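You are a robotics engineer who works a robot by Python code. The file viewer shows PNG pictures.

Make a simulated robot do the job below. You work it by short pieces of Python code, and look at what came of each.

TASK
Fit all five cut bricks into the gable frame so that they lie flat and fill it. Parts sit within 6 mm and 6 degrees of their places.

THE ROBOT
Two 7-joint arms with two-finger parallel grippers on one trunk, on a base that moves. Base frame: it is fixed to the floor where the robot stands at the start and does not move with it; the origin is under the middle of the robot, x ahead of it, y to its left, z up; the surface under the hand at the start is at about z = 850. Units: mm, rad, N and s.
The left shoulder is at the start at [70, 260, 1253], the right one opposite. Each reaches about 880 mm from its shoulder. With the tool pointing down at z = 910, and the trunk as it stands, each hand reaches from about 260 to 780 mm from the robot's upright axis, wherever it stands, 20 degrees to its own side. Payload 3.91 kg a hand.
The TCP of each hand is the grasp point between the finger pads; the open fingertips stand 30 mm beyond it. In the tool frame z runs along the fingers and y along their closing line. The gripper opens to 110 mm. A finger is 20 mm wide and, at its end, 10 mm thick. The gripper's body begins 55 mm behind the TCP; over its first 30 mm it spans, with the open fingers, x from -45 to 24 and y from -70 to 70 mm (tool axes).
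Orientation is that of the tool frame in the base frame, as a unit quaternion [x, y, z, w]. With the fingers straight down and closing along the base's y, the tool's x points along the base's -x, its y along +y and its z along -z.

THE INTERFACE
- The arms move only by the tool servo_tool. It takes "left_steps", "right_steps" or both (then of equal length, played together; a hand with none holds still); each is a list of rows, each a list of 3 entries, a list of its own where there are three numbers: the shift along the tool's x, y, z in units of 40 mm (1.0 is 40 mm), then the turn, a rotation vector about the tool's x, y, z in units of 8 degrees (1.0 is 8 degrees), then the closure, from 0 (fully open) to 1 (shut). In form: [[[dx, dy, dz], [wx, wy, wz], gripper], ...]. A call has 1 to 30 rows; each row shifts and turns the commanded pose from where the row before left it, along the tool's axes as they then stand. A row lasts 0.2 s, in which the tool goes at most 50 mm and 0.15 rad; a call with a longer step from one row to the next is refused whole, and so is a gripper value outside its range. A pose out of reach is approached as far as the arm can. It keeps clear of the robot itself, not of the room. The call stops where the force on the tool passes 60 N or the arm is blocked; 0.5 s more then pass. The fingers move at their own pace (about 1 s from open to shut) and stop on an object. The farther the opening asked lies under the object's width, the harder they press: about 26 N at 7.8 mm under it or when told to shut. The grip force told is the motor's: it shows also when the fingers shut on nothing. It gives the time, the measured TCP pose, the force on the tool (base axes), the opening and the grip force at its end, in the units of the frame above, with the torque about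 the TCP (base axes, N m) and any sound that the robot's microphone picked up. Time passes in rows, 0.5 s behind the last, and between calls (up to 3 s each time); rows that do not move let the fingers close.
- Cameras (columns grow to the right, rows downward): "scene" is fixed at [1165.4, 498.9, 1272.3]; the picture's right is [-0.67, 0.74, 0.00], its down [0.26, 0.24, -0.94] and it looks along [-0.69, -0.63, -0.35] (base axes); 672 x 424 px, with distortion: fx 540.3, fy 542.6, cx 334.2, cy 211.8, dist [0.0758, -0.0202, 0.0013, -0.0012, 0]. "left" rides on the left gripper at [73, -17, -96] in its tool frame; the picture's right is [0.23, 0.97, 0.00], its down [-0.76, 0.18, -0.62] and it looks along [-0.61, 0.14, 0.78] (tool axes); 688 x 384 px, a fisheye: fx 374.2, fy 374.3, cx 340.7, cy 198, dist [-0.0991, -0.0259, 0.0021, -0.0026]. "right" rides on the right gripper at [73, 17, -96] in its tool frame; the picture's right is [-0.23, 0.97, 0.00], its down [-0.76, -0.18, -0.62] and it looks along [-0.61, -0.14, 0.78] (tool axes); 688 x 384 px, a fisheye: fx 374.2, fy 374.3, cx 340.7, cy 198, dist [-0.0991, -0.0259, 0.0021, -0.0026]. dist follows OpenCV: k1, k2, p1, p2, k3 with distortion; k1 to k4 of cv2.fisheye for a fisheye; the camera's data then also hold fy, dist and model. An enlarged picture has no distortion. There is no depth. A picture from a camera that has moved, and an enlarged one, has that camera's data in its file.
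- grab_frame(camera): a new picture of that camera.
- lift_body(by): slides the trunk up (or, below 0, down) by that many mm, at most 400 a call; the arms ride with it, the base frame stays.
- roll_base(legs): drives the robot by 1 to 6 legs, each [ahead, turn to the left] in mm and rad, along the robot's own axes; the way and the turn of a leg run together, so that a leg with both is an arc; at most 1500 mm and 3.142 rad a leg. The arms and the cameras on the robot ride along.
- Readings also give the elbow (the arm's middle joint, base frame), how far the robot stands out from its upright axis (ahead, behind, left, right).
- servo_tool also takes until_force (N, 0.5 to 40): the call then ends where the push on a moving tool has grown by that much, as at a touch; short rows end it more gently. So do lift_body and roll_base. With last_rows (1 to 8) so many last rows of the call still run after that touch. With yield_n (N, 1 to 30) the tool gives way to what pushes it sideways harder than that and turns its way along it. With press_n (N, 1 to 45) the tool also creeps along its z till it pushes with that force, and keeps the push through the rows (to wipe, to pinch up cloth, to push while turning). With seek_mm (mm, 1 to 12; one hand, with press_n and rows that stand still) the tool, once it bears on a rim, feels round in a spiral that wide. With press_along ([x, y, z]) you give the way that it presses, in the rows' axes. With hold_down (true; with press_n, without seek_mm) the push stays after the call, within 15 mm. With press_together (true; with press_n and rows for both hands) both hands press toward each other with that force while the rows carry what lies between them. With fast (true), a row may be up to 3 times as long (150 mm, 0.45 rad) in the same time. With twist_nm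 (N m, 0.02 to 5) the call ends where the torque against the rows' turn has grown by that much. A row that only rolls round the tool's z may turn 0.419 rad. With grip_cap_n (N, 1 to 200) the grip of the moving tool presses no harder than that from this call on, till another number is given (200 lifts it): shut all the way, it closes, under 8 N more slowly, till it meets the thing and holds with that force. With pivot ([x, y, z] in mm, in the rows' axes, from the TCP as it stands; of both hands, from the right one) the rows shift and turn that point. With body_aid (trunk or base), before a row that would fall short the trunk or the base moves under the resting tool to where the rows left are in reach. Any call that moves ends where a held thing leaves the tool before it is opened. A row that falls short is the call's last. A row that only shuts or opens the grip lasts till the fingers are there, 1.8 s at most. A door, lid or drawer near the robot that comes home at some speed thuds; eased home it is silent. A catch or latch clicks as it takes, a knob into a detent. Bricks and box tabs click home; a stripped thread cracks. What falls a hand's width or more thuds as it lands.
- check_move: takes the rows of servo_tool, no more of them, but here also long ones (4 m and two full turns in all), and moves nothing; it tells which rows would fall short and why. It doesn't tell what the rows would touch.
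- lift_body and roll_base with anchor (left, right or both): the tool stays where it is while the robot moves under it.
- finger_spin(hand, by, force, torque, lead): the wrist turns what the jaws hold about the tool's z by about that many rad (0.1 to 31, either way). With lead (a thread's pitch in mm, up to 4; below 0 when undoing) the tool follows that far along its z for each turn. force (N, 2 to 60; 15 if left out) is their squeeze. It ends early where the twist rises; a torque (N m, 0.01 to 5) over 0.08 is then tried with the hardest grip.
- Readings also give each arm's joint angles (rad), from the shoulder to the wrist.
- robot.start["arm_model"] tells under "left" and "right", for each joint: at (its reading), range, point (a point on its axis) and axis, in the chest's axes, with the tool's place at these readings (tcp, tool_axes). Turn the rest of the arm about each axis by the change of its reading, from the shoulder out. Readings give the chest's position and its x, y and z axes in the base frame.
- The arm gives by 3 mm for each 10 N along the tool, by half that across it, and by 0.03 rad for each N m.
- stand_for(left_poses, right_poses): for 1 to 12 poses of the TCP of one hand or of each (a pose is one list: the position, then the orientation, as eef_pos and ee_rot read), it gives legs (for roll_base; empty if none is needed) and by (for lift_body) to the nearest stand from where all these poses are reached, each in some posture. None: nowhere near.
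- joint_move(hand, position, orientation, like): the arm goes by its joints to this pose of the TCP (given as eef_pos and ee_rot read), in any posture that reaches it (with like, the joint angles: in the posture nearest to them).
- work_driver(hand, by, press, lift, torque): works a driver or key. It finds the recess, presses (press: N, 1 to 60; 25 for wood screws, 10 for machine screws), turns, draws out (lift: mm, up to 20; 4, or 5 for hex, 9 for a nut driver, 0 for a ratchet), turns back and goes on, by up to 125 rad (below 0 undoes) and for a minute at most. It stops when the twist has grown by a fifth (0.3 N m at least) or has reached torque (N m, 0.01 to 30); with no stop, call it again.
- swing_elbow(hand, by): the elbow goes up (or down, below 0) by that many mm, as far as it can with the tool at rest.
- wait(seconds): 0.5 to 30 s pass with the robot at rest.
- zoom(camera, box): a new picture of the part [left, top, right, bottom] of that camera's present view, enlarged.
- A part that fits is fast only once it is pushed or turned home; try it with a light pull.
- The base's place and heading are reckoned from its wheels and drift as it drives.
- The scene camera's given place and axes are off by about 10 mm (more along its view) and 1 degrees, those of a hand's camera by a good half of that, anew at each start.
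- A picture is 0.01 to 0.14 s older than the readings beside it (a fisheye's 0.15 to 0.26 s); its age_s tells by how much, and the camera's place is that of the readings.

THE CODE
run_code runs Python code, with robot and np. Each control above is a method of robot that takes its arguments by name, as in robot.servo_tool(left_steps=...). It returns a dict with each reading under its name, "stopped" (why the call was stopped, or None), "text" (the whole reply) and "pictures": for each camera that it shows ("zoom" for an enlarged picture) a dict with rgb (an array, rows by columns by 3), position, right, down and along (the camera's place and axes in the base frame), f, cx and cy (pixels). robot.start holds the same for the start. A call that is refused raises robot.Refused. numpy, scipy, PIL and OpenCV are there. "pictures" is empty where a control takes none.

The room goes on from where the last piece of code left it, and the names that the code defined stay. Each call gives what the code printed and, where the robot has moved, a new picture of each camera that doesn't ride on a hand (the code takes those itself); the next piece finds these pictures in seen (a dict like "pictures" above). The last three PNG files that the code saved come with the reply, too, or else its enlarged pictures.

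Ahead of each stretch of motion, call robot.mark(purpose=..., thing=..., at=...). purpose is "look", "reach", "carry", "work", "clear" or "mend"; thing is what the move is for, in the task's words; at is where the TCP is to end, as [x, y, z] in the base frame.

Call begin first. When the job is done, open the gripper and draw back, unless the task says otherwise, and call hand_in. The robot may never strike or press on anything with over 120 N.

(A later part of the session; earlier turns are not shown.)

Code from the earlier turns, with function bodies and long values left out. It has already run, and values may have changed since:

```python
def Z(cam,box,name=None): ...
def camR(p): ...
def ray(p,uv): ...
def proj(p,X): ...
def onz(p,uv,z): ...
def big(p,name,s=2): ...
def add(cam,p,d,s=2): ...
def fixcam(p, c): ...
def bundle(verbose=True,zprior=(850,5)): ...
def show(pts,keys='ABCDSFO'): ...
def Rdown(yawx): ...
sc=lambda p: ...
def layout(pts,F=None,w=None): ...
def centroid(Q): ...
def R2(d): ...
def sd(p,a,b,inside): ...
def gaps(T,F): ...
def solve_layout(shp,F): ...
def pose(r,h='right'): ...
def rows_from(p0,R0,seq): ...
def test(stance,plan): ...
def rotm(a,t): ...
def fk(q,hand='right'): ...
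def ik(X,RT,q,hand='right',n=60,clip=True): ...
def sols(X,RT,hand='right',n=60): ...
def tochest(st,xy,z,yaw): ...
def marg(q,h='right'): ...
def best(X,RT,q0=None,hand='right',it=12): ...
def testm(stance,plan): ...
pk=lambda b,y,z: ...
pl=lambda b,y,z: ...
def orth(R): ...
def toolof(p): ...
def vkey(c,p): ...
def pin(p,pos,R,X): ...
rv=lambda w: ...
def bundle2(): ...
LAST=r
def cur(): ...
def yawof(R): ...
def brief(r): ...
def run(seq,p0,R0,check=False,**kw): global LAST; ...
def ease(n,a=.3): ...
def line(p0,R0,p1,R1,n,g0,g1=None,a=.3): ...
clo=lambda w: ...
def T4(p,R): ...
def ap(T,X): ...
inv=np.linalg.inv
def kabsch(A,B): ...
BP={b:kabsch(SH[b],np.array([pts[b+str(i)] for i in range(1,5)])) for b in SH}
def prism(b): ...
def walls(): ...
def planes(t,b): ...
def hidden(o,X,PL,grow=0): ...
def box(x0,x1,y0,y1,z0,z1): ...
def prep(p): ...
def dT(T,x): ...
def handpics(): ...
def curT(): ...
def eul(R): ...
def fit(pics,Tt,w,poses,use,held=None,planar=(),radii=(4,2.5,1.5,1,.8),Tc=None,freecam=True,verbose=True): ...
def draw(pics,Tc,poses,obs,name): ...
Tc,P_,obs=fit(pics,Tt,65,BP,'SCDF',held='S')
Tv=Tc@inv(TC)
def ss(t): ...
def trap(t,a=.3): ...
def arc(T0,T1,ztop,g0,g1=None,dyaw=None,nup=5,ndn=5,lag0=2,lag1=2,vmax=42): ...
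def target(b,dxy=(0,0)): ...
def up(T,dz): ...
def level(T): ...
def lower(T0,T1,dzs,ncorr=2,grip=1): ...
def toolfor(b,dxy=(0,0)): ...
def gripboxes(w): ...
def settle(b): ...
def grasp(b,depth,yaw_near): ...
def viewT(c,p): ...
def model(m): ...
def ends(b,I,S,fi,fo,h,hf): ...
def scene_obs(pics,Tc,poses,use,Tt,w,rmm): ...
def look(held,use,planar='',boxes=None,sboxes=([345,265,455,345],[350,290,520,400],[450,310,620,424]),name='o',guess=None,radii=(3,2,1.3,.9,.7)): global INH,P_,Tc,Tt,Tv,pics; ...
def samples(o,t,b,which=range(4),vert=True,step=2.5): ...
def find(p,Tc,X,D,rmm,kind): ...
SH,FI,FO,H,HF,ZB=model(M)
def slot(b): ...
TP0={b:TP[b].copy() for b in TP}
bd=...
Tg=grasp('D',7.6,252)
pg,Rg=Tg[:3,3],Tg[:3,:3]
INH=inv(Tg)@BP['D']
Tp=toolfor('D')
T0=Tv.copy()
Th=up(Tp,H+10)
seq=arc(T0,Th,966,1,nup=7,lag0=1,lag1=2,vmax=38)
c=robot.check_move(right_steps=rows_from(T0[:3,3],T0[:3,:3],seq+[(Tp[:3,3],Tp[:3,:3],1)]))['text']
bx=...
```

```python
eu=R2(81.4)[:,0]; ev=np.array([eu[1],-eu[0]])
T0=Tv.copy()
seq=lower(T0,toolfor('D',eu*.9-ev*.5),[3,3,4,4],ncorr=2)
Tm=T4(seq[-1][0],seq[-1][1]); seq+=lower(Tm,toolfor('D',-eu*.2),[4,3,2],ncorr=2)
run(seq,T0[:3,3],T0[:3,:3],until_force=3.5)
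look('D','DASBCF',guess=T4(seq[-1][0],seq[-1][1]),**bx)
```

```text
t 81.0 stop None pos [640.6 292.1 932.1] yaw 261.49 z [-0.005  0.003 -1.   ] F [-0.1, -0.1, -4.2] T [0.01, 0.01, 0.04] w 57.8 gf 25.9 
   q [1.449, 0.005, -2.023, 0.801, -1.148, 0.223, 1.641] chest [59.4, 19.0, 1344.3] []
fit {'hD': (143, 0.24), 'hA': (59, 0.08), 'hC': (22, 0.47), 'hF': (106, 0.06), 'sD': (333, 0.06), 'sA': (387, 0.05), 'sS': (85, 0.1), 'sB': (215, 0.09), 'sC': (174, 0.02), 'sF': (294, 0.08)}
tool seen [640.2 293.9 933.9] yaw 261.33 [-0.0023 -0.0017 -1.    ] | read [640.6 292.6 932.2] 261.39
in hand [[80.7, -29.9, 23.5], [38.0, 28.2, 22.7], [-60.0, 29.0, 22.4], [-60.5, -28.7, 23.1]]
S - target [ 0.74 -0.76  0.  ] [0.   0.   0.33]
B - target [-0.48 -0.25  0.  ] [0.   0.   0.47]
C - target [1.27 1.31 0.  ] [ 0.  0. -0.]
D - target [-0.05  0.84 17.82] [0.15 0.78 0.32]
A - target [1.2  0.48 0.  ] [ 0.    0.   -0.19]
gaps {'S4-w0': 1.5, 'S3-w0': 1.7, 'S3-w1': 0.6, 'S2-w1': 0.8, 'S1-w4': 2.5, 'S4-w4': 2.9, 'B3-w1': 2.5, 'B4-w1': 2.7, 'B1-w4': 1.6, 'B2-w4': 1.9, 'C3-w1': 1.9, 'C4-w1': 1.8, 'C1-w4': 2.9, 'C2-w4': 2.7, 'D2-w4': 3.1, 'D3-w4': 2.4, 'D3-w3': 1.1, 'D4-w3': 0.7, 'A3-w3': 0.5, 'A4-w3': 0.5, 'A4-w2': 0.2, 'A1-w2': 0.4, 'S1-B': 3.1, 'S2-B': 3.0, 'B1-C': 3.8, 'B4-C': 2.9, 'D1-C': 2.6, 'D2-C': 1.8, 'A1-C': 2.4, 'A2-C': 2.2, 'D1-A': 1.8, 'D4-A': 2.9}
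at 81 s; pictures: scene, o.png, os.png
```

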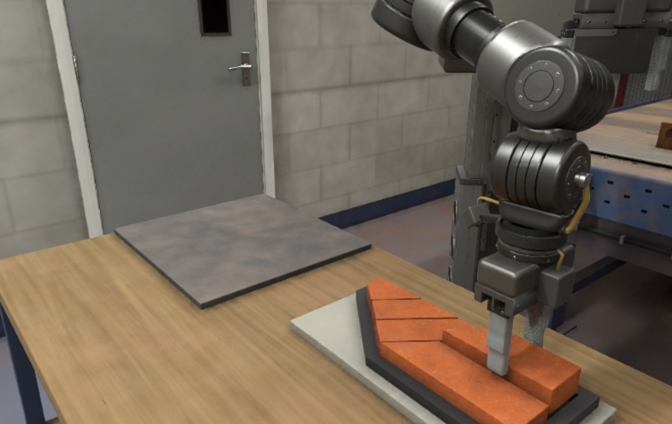

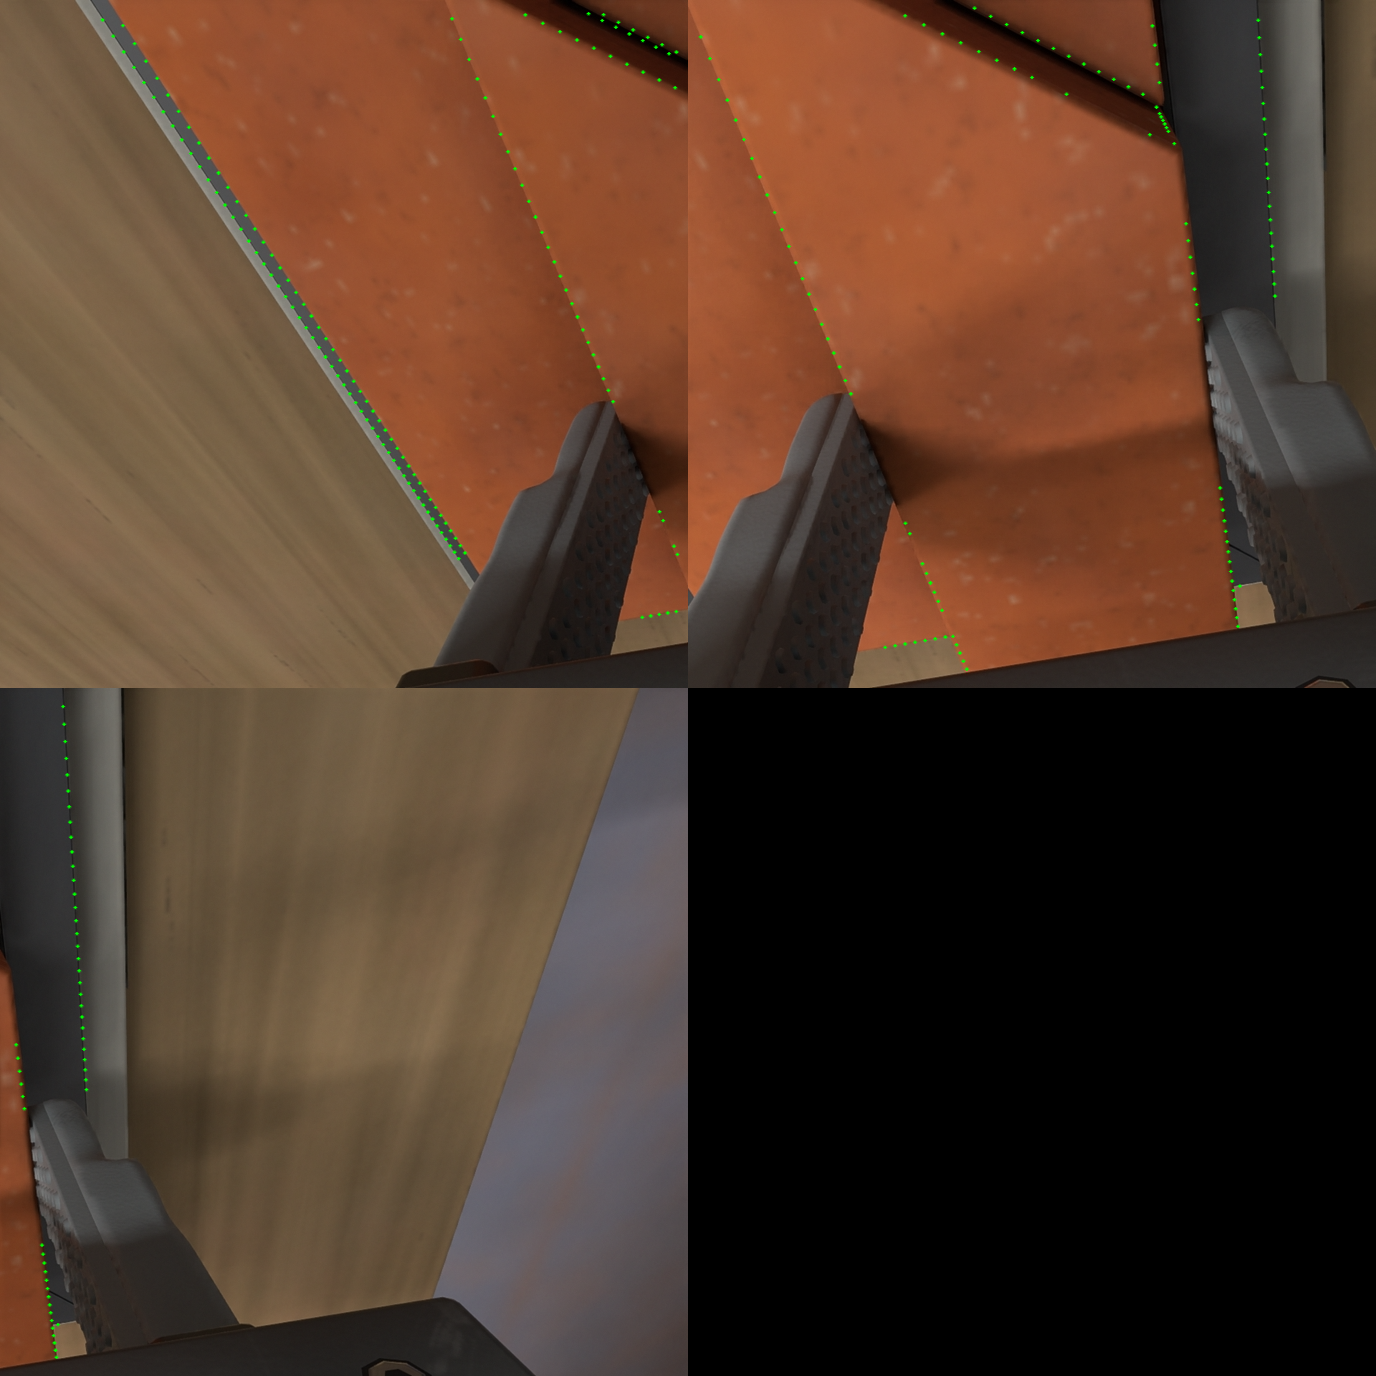

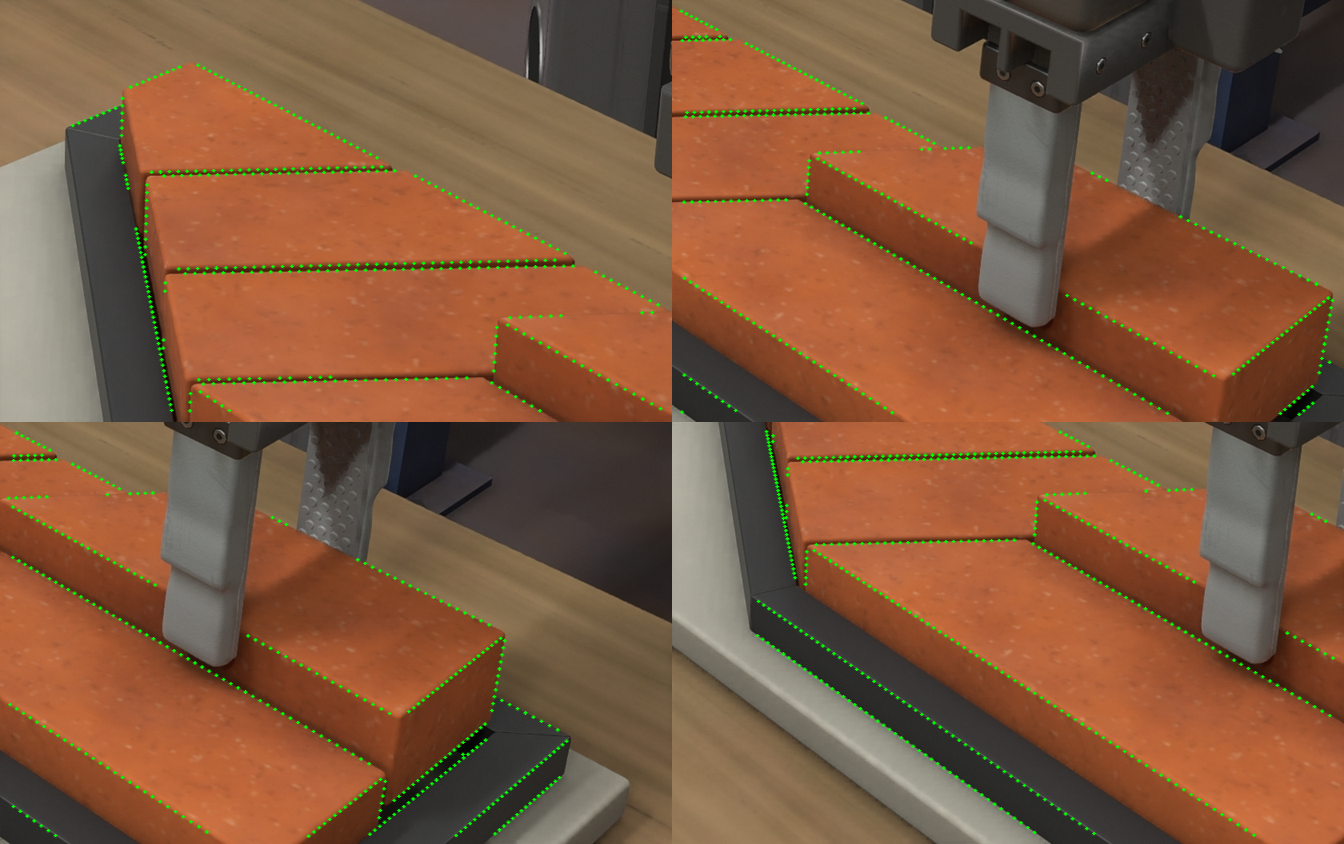

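```python
T0=Tv.copy(); T0[2,3]=932.4; T1=T0.copy(); T1[:2,3]+=-eu*.7
INH=kabsch(SH['D'],np.array([[81.1,-29.0,21.4],[38.0,28.8,21.0],[-60.0,29.0,21.1],[-60.1,-28.8,21.5]]))
seq=lower(T0,T1,[1.5,2,2,1,.5],ncorr=1)
run(seq,T0[:3,3],T0[:3,:3],until_force=3.5)
look('D','DASBCF',guess=T4(seq[-1][0],seq[-1][1]),radii=(1.8,1.2,.9,.7),**bx)
big(Z('scene',[470,345,590,424]),'s')
```

```text
t 82.4 stop None pos [639.8 291.4 925.8] yaw 261.49 z [-0.005  0.003 -1.   ] F [0.5, 0.6, -3.6] T [-0.01, 0.02, 0.01] w 57.8 gf 26.1 
   q [1.435, 0.002, -2.028, 0.785, -1.14, 0.222, 1.634] chest [59.4, 19.0, 1344.3] []
fit {'hD': (146, 0.15), 'hA': (62, 0.07), 'hC': (26, 0.12), 'hF': (110, 0.04), 'sD': (300, 0.04), 'sA': (352, 0.05), 'sS': (86, 0.1), 'sB': (215, 0.09), 'sC': (192, 0.04), 'sF': (296, 0.07)}
tool seen [640.7 292.4 925.5] yaw 261.40 [-0.0031 -0.0015 -1.    ] | read [639.4 291.6 926.2] 261.41
in hand [[80.6, -29.4, 22.5], [37.7, 28.5, 21.7], [-60.4, 29.0, 21.3], [-60.6, -28.8, 21.9]]
S - target [ 0.74 -0.76  0.  ] [0.   0.   0.33]
B - target [-0.48 -0.25  0.  ] [0.   0.   0.47]
C - target [1.27 1.31 0.  ] [ 0.  0. -0.]
D - target [ 0.24 -0.43 10.53] [0.24 0.73 0.18]
A - target [1.2  0.48 0.  ] [ 0.    0.   -0.19]
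gaps {'S4-w0': 1.5, 'S3-w0': 1.7, 'S3-w1': 0.6, 'S2-w1': 0.8, 'S1-w4': 2.5, 'S4-w4': 2.9, 'B3-w1': 2.5, 'B4-w1': 2.7, 'B1-w4': 1.6, 'B2-w4': 1.9, 'C3-w1': 1.9, 'C4-w1': 1.8, 'C1-w4': 2.9, 'C2-w4': 2.7, 'D2-w4': 3.5, 'D3-w4': 3.1, 'D3-w3': 2.2, 'D4-w3': 1.9, 'A3-w3': 0.5, 'A4-w3': 0.5, 'A4-w2': 0.2, 'A1-w2': 0.4, 'S1-B': 3.1, 'S2-B': 3.0, 'B1-C': 3.8, 'B4-C': 2.9, 'D1-C': 1.8, 'D2-C': 1.1, 'A1-C': 2.4, 'A2-C': 2.2, 'D1-A': 1.5, 'D4-A': 2.2}
at 82 s; pictures: scene, o.png, os.png, s.png
```

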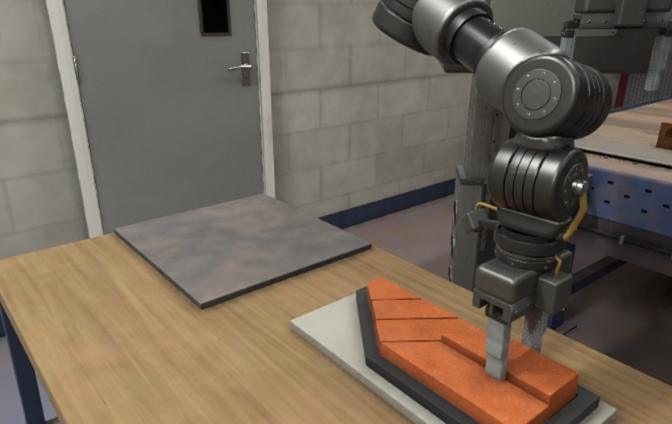

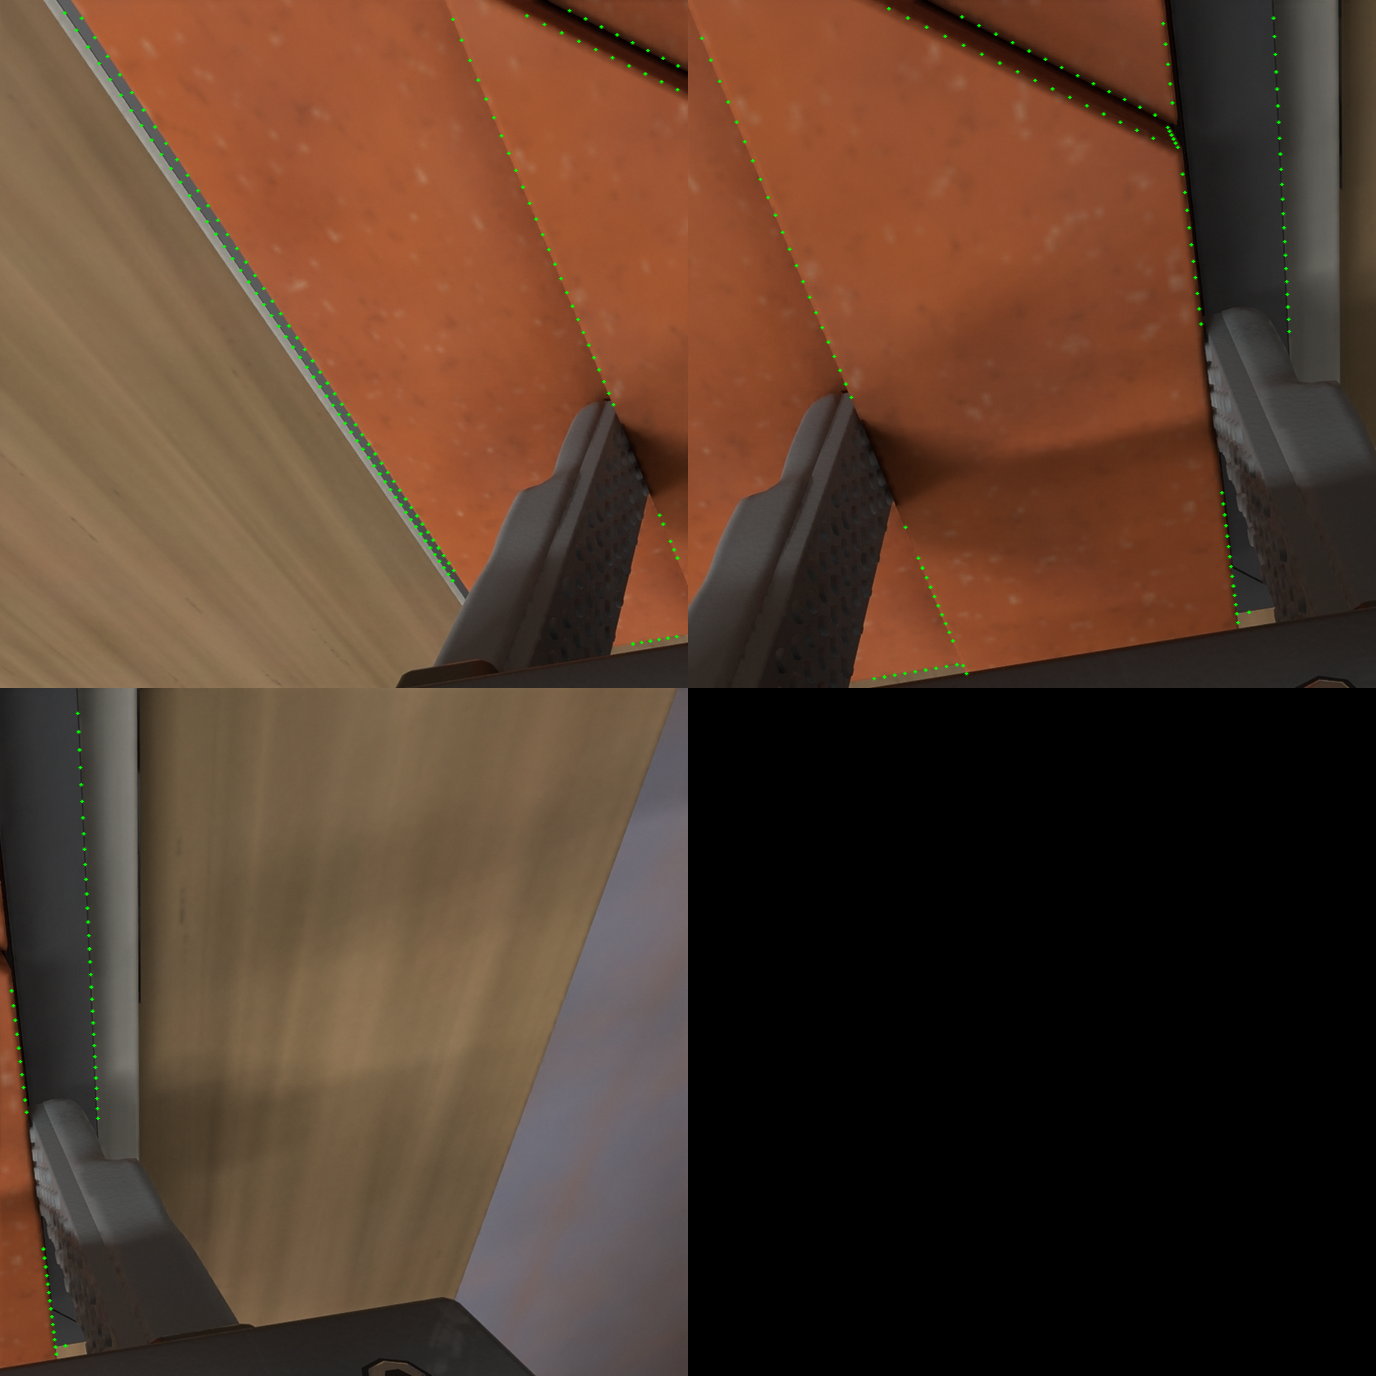

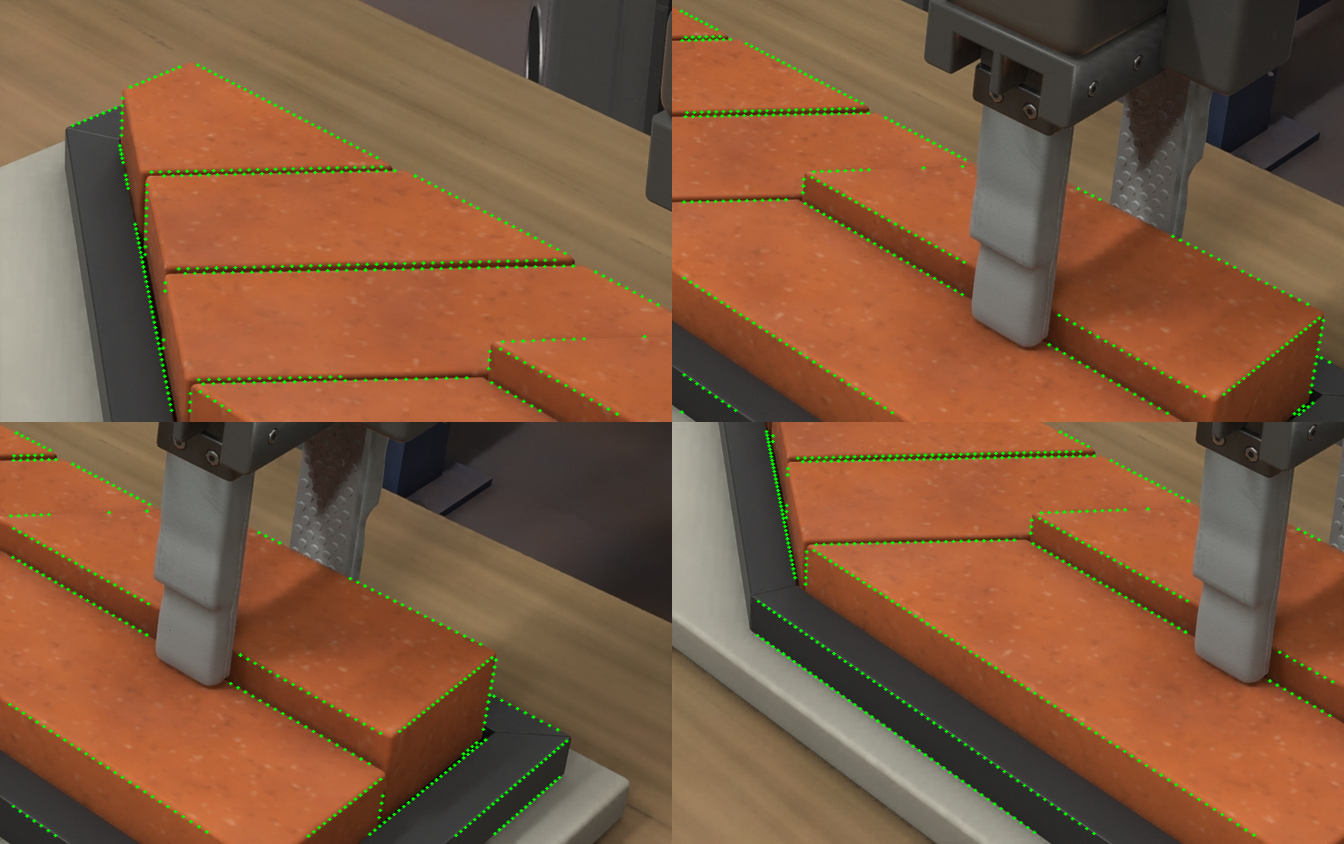

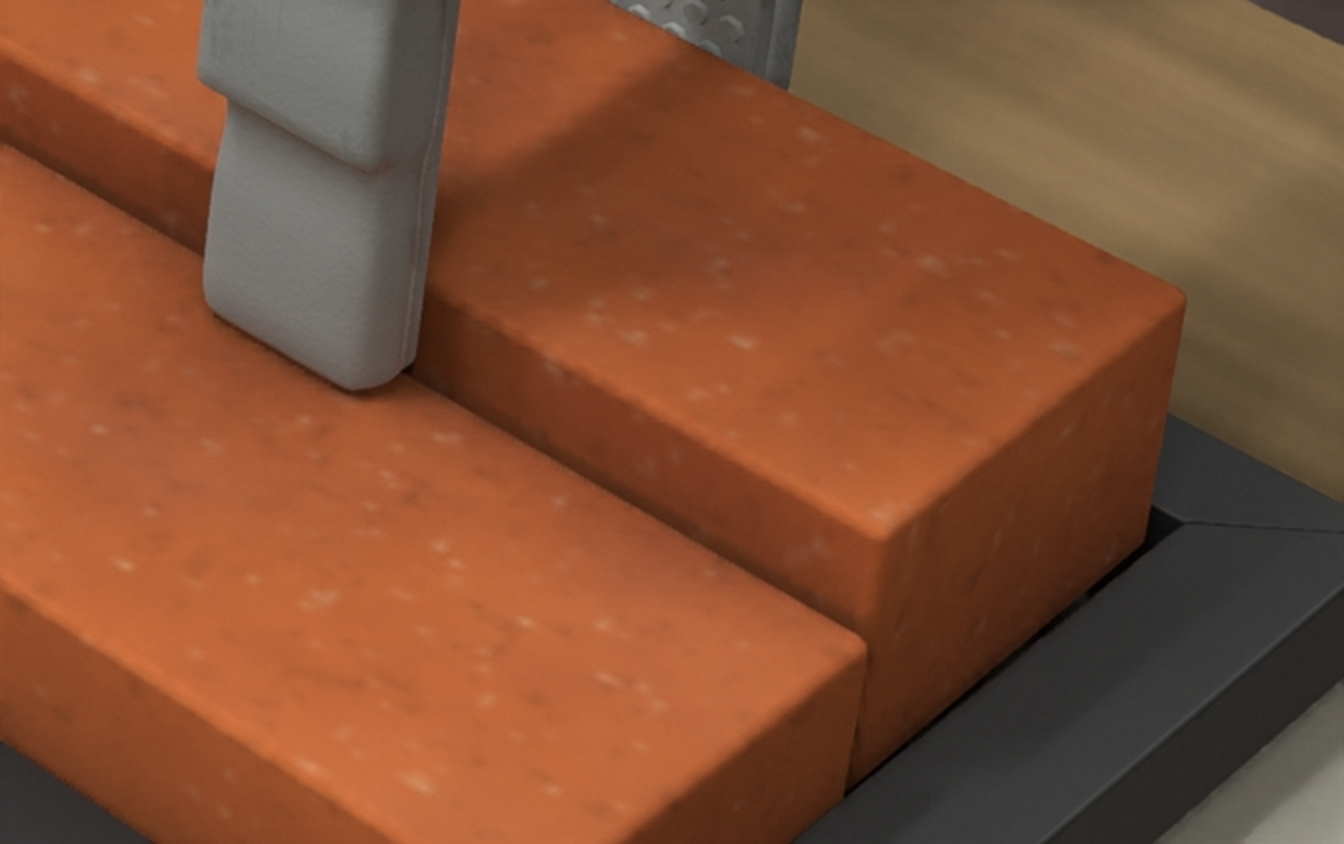

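```python
settle('D'); T0=Tv.copy(); Te=T4([590,85,1100],Rdown(261.4))
seq=arc(T0,Te,1100,clo(66),0,lag0=2,lag1=0,nup=10,ndn=1)
c=robot.check_move(right_steps=rows_from(T0[:3,3],T0[:3,:3],seq))['text']; print(len(seq),c); assert 'every row' in c
robot.mark(purpose='clear',thing='last cut brick',at=Te[:3,3].tolist())
run([(T0[:3,3],T0[:3,:3],clo(66))],T0[:3,3],T0[:3,:3])
assert LAST['right_grip_width']>62
run(seq,T0[:3,3],T0[:3,:3])
TP={b:TP0[b].copy() for b in TP0}
look(None,'SBCDAF',planar='SBCDA',guess=Te,boxes=([220,0,420,150],[220,90,420,260]),sboxes=bx['sboxes'],radii=(4,2.5,1.3,.9,.7))
big(Z('right',[190,0,450,260]),'a'); big(Z('scene',[340,265,620,424]),'b'); big(Z('left',[85,70,265,270]),'c')
```

```text
10 every row is in reach
t 82.9 stop None pos [639.8 291.5 927.1] yaw 261.49 z [-0.005  0.003 -1.   ] F [0.0, 1.4, 0.5] T [0.02, 0.0, -0.04] w 65.7 gf 0.0 
   q [1.436, 0.0, -2.03, 0.778, -1.141, 0.225, 1.63] chest [58.7, 17.9, 1343.8] ['left_mean force: [0.13, -0.33, 0.02]', 'right_mean force: [-0.23, -0.02, -2.27]']
t 85.4 stop None pos [ 588.3   83.4 1101.4] yaw 261.40 z [-0.002 -0.001 -1.   ] F [-0.2, 0.1, 0.0] T [-0.02, -0.01, -0.03] w 108.7 gf 0.1 
   q [1.923, 0.632, -2.014, 2.054, -1.236, 0.147, 2.154] chest [59.3, 19.1, 1339.7] []
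fit {'hS': (83, 0.16), 'hB': (165, 0.07), 'hC': (220, 0.05), 'hD': (44, 0.03), 'hA': (170, 0.06), 'hF': (515, 0.14), 'sS': (77, 0.11), 'sB': (215, 0.14), 'sC': (200, 0.06), 'sD': (392, 0.03), 'sA': (385, 0.06), 'sF': (295, 0.07)}
tool seen [ 588.3   85.4 1100.6] yaw 261.52 [ 0.0041  0.     -1.    ] | read [ 588.8   83.6 1101. ] 261.34
S - target [ 0.83 -0.43  0.  ] [0.   0.   0.58]
B - target [0.29 0.79 0.  ] [0.   0.   0.41]
C - target [1.48 1.13 0.  ] [0.   0.   0.27]
D - target [1.19 0.24 0.  ] [ 0.    0.   -0.16]
A - target [1.91 1.24 0.  ] [0.   0.   0.03]
gaps {'S4-w0': 1.8, 'S3-w0': 2.1, 'S3-w1': 0.6, 'S2-w1': 1.1, 'S1-w4': 2.4, 'S4-w4': 3.1, 'B3-w1': 2.2, 'B4-w1': 2.4, 'B1-w4': 1.9, 'B2-w4': 2.1, 'C3-w1': 1.5, 'C4-w1': 1.6, 'C1-w4': 2.9, 'C2-w4': 2.9, 'D2-w4': 2.7, 'D3-w4': 3.2, 'D3-w3': 1.5, 'D4-w3': 1.8, 'A3-w3': 0.4, 'A4-w3': 0.5, 'A4-w2': 0.1, 'A1-w2': 0.2, 'S1-B': 3.0, 'S2-B': 2.6, 'B1-C': 3.6, 'B4-C': 3.2, 'D1-C': 1.2, 'D2-C': 1.6, 'A1-C': 2.2, 'A2-C': 2.3, 'D1-A': 2.8, 'D4-A': 2.2}
at 85 s; pictures: scene, a.png, b.png, c.png
```

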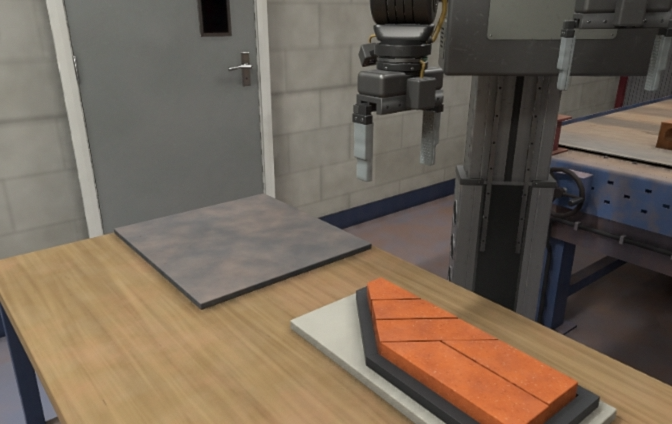

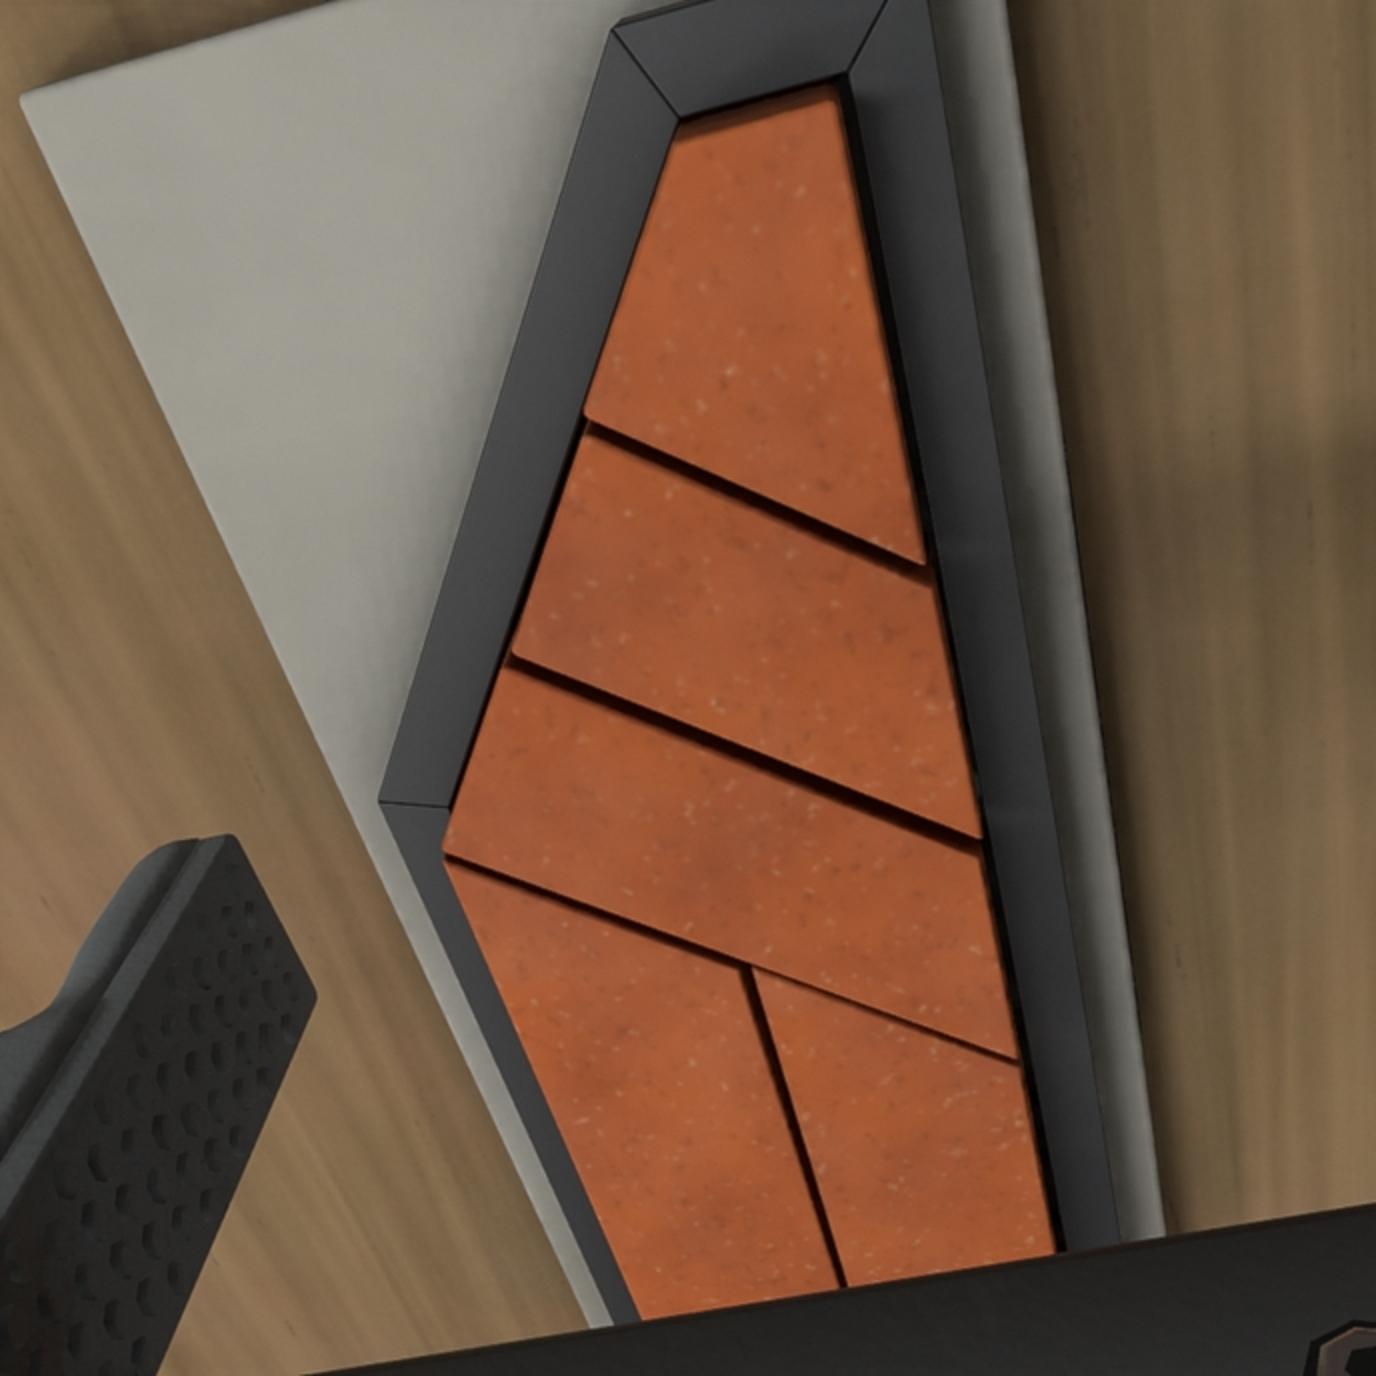

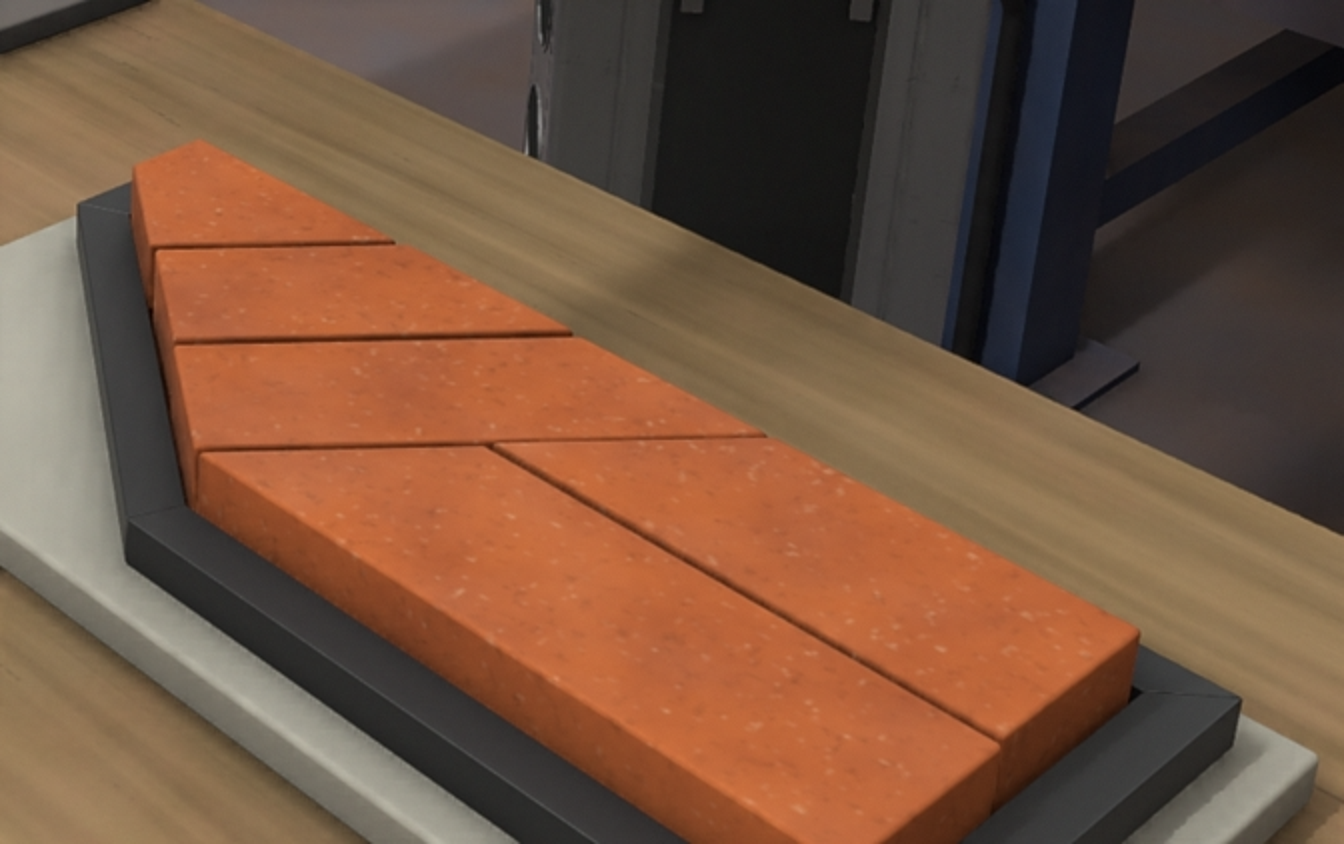

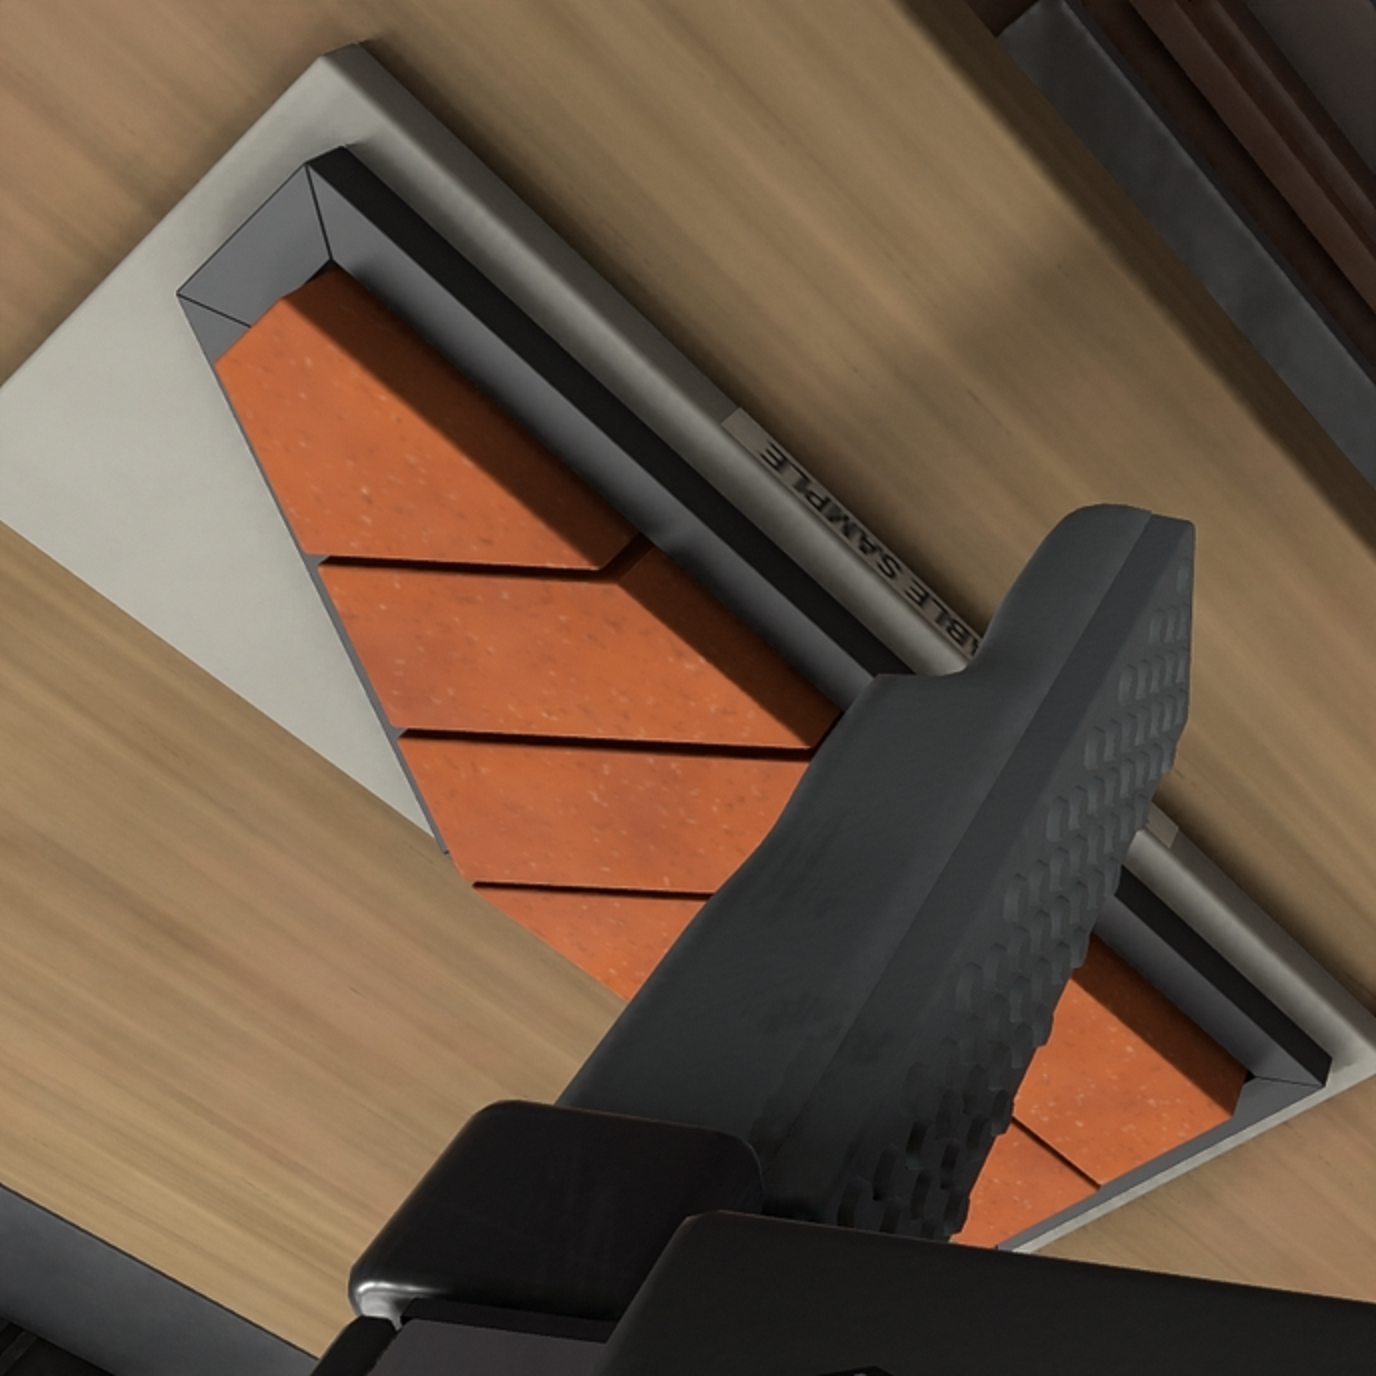

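Request:
hand_in()

```text
Handed in.
```

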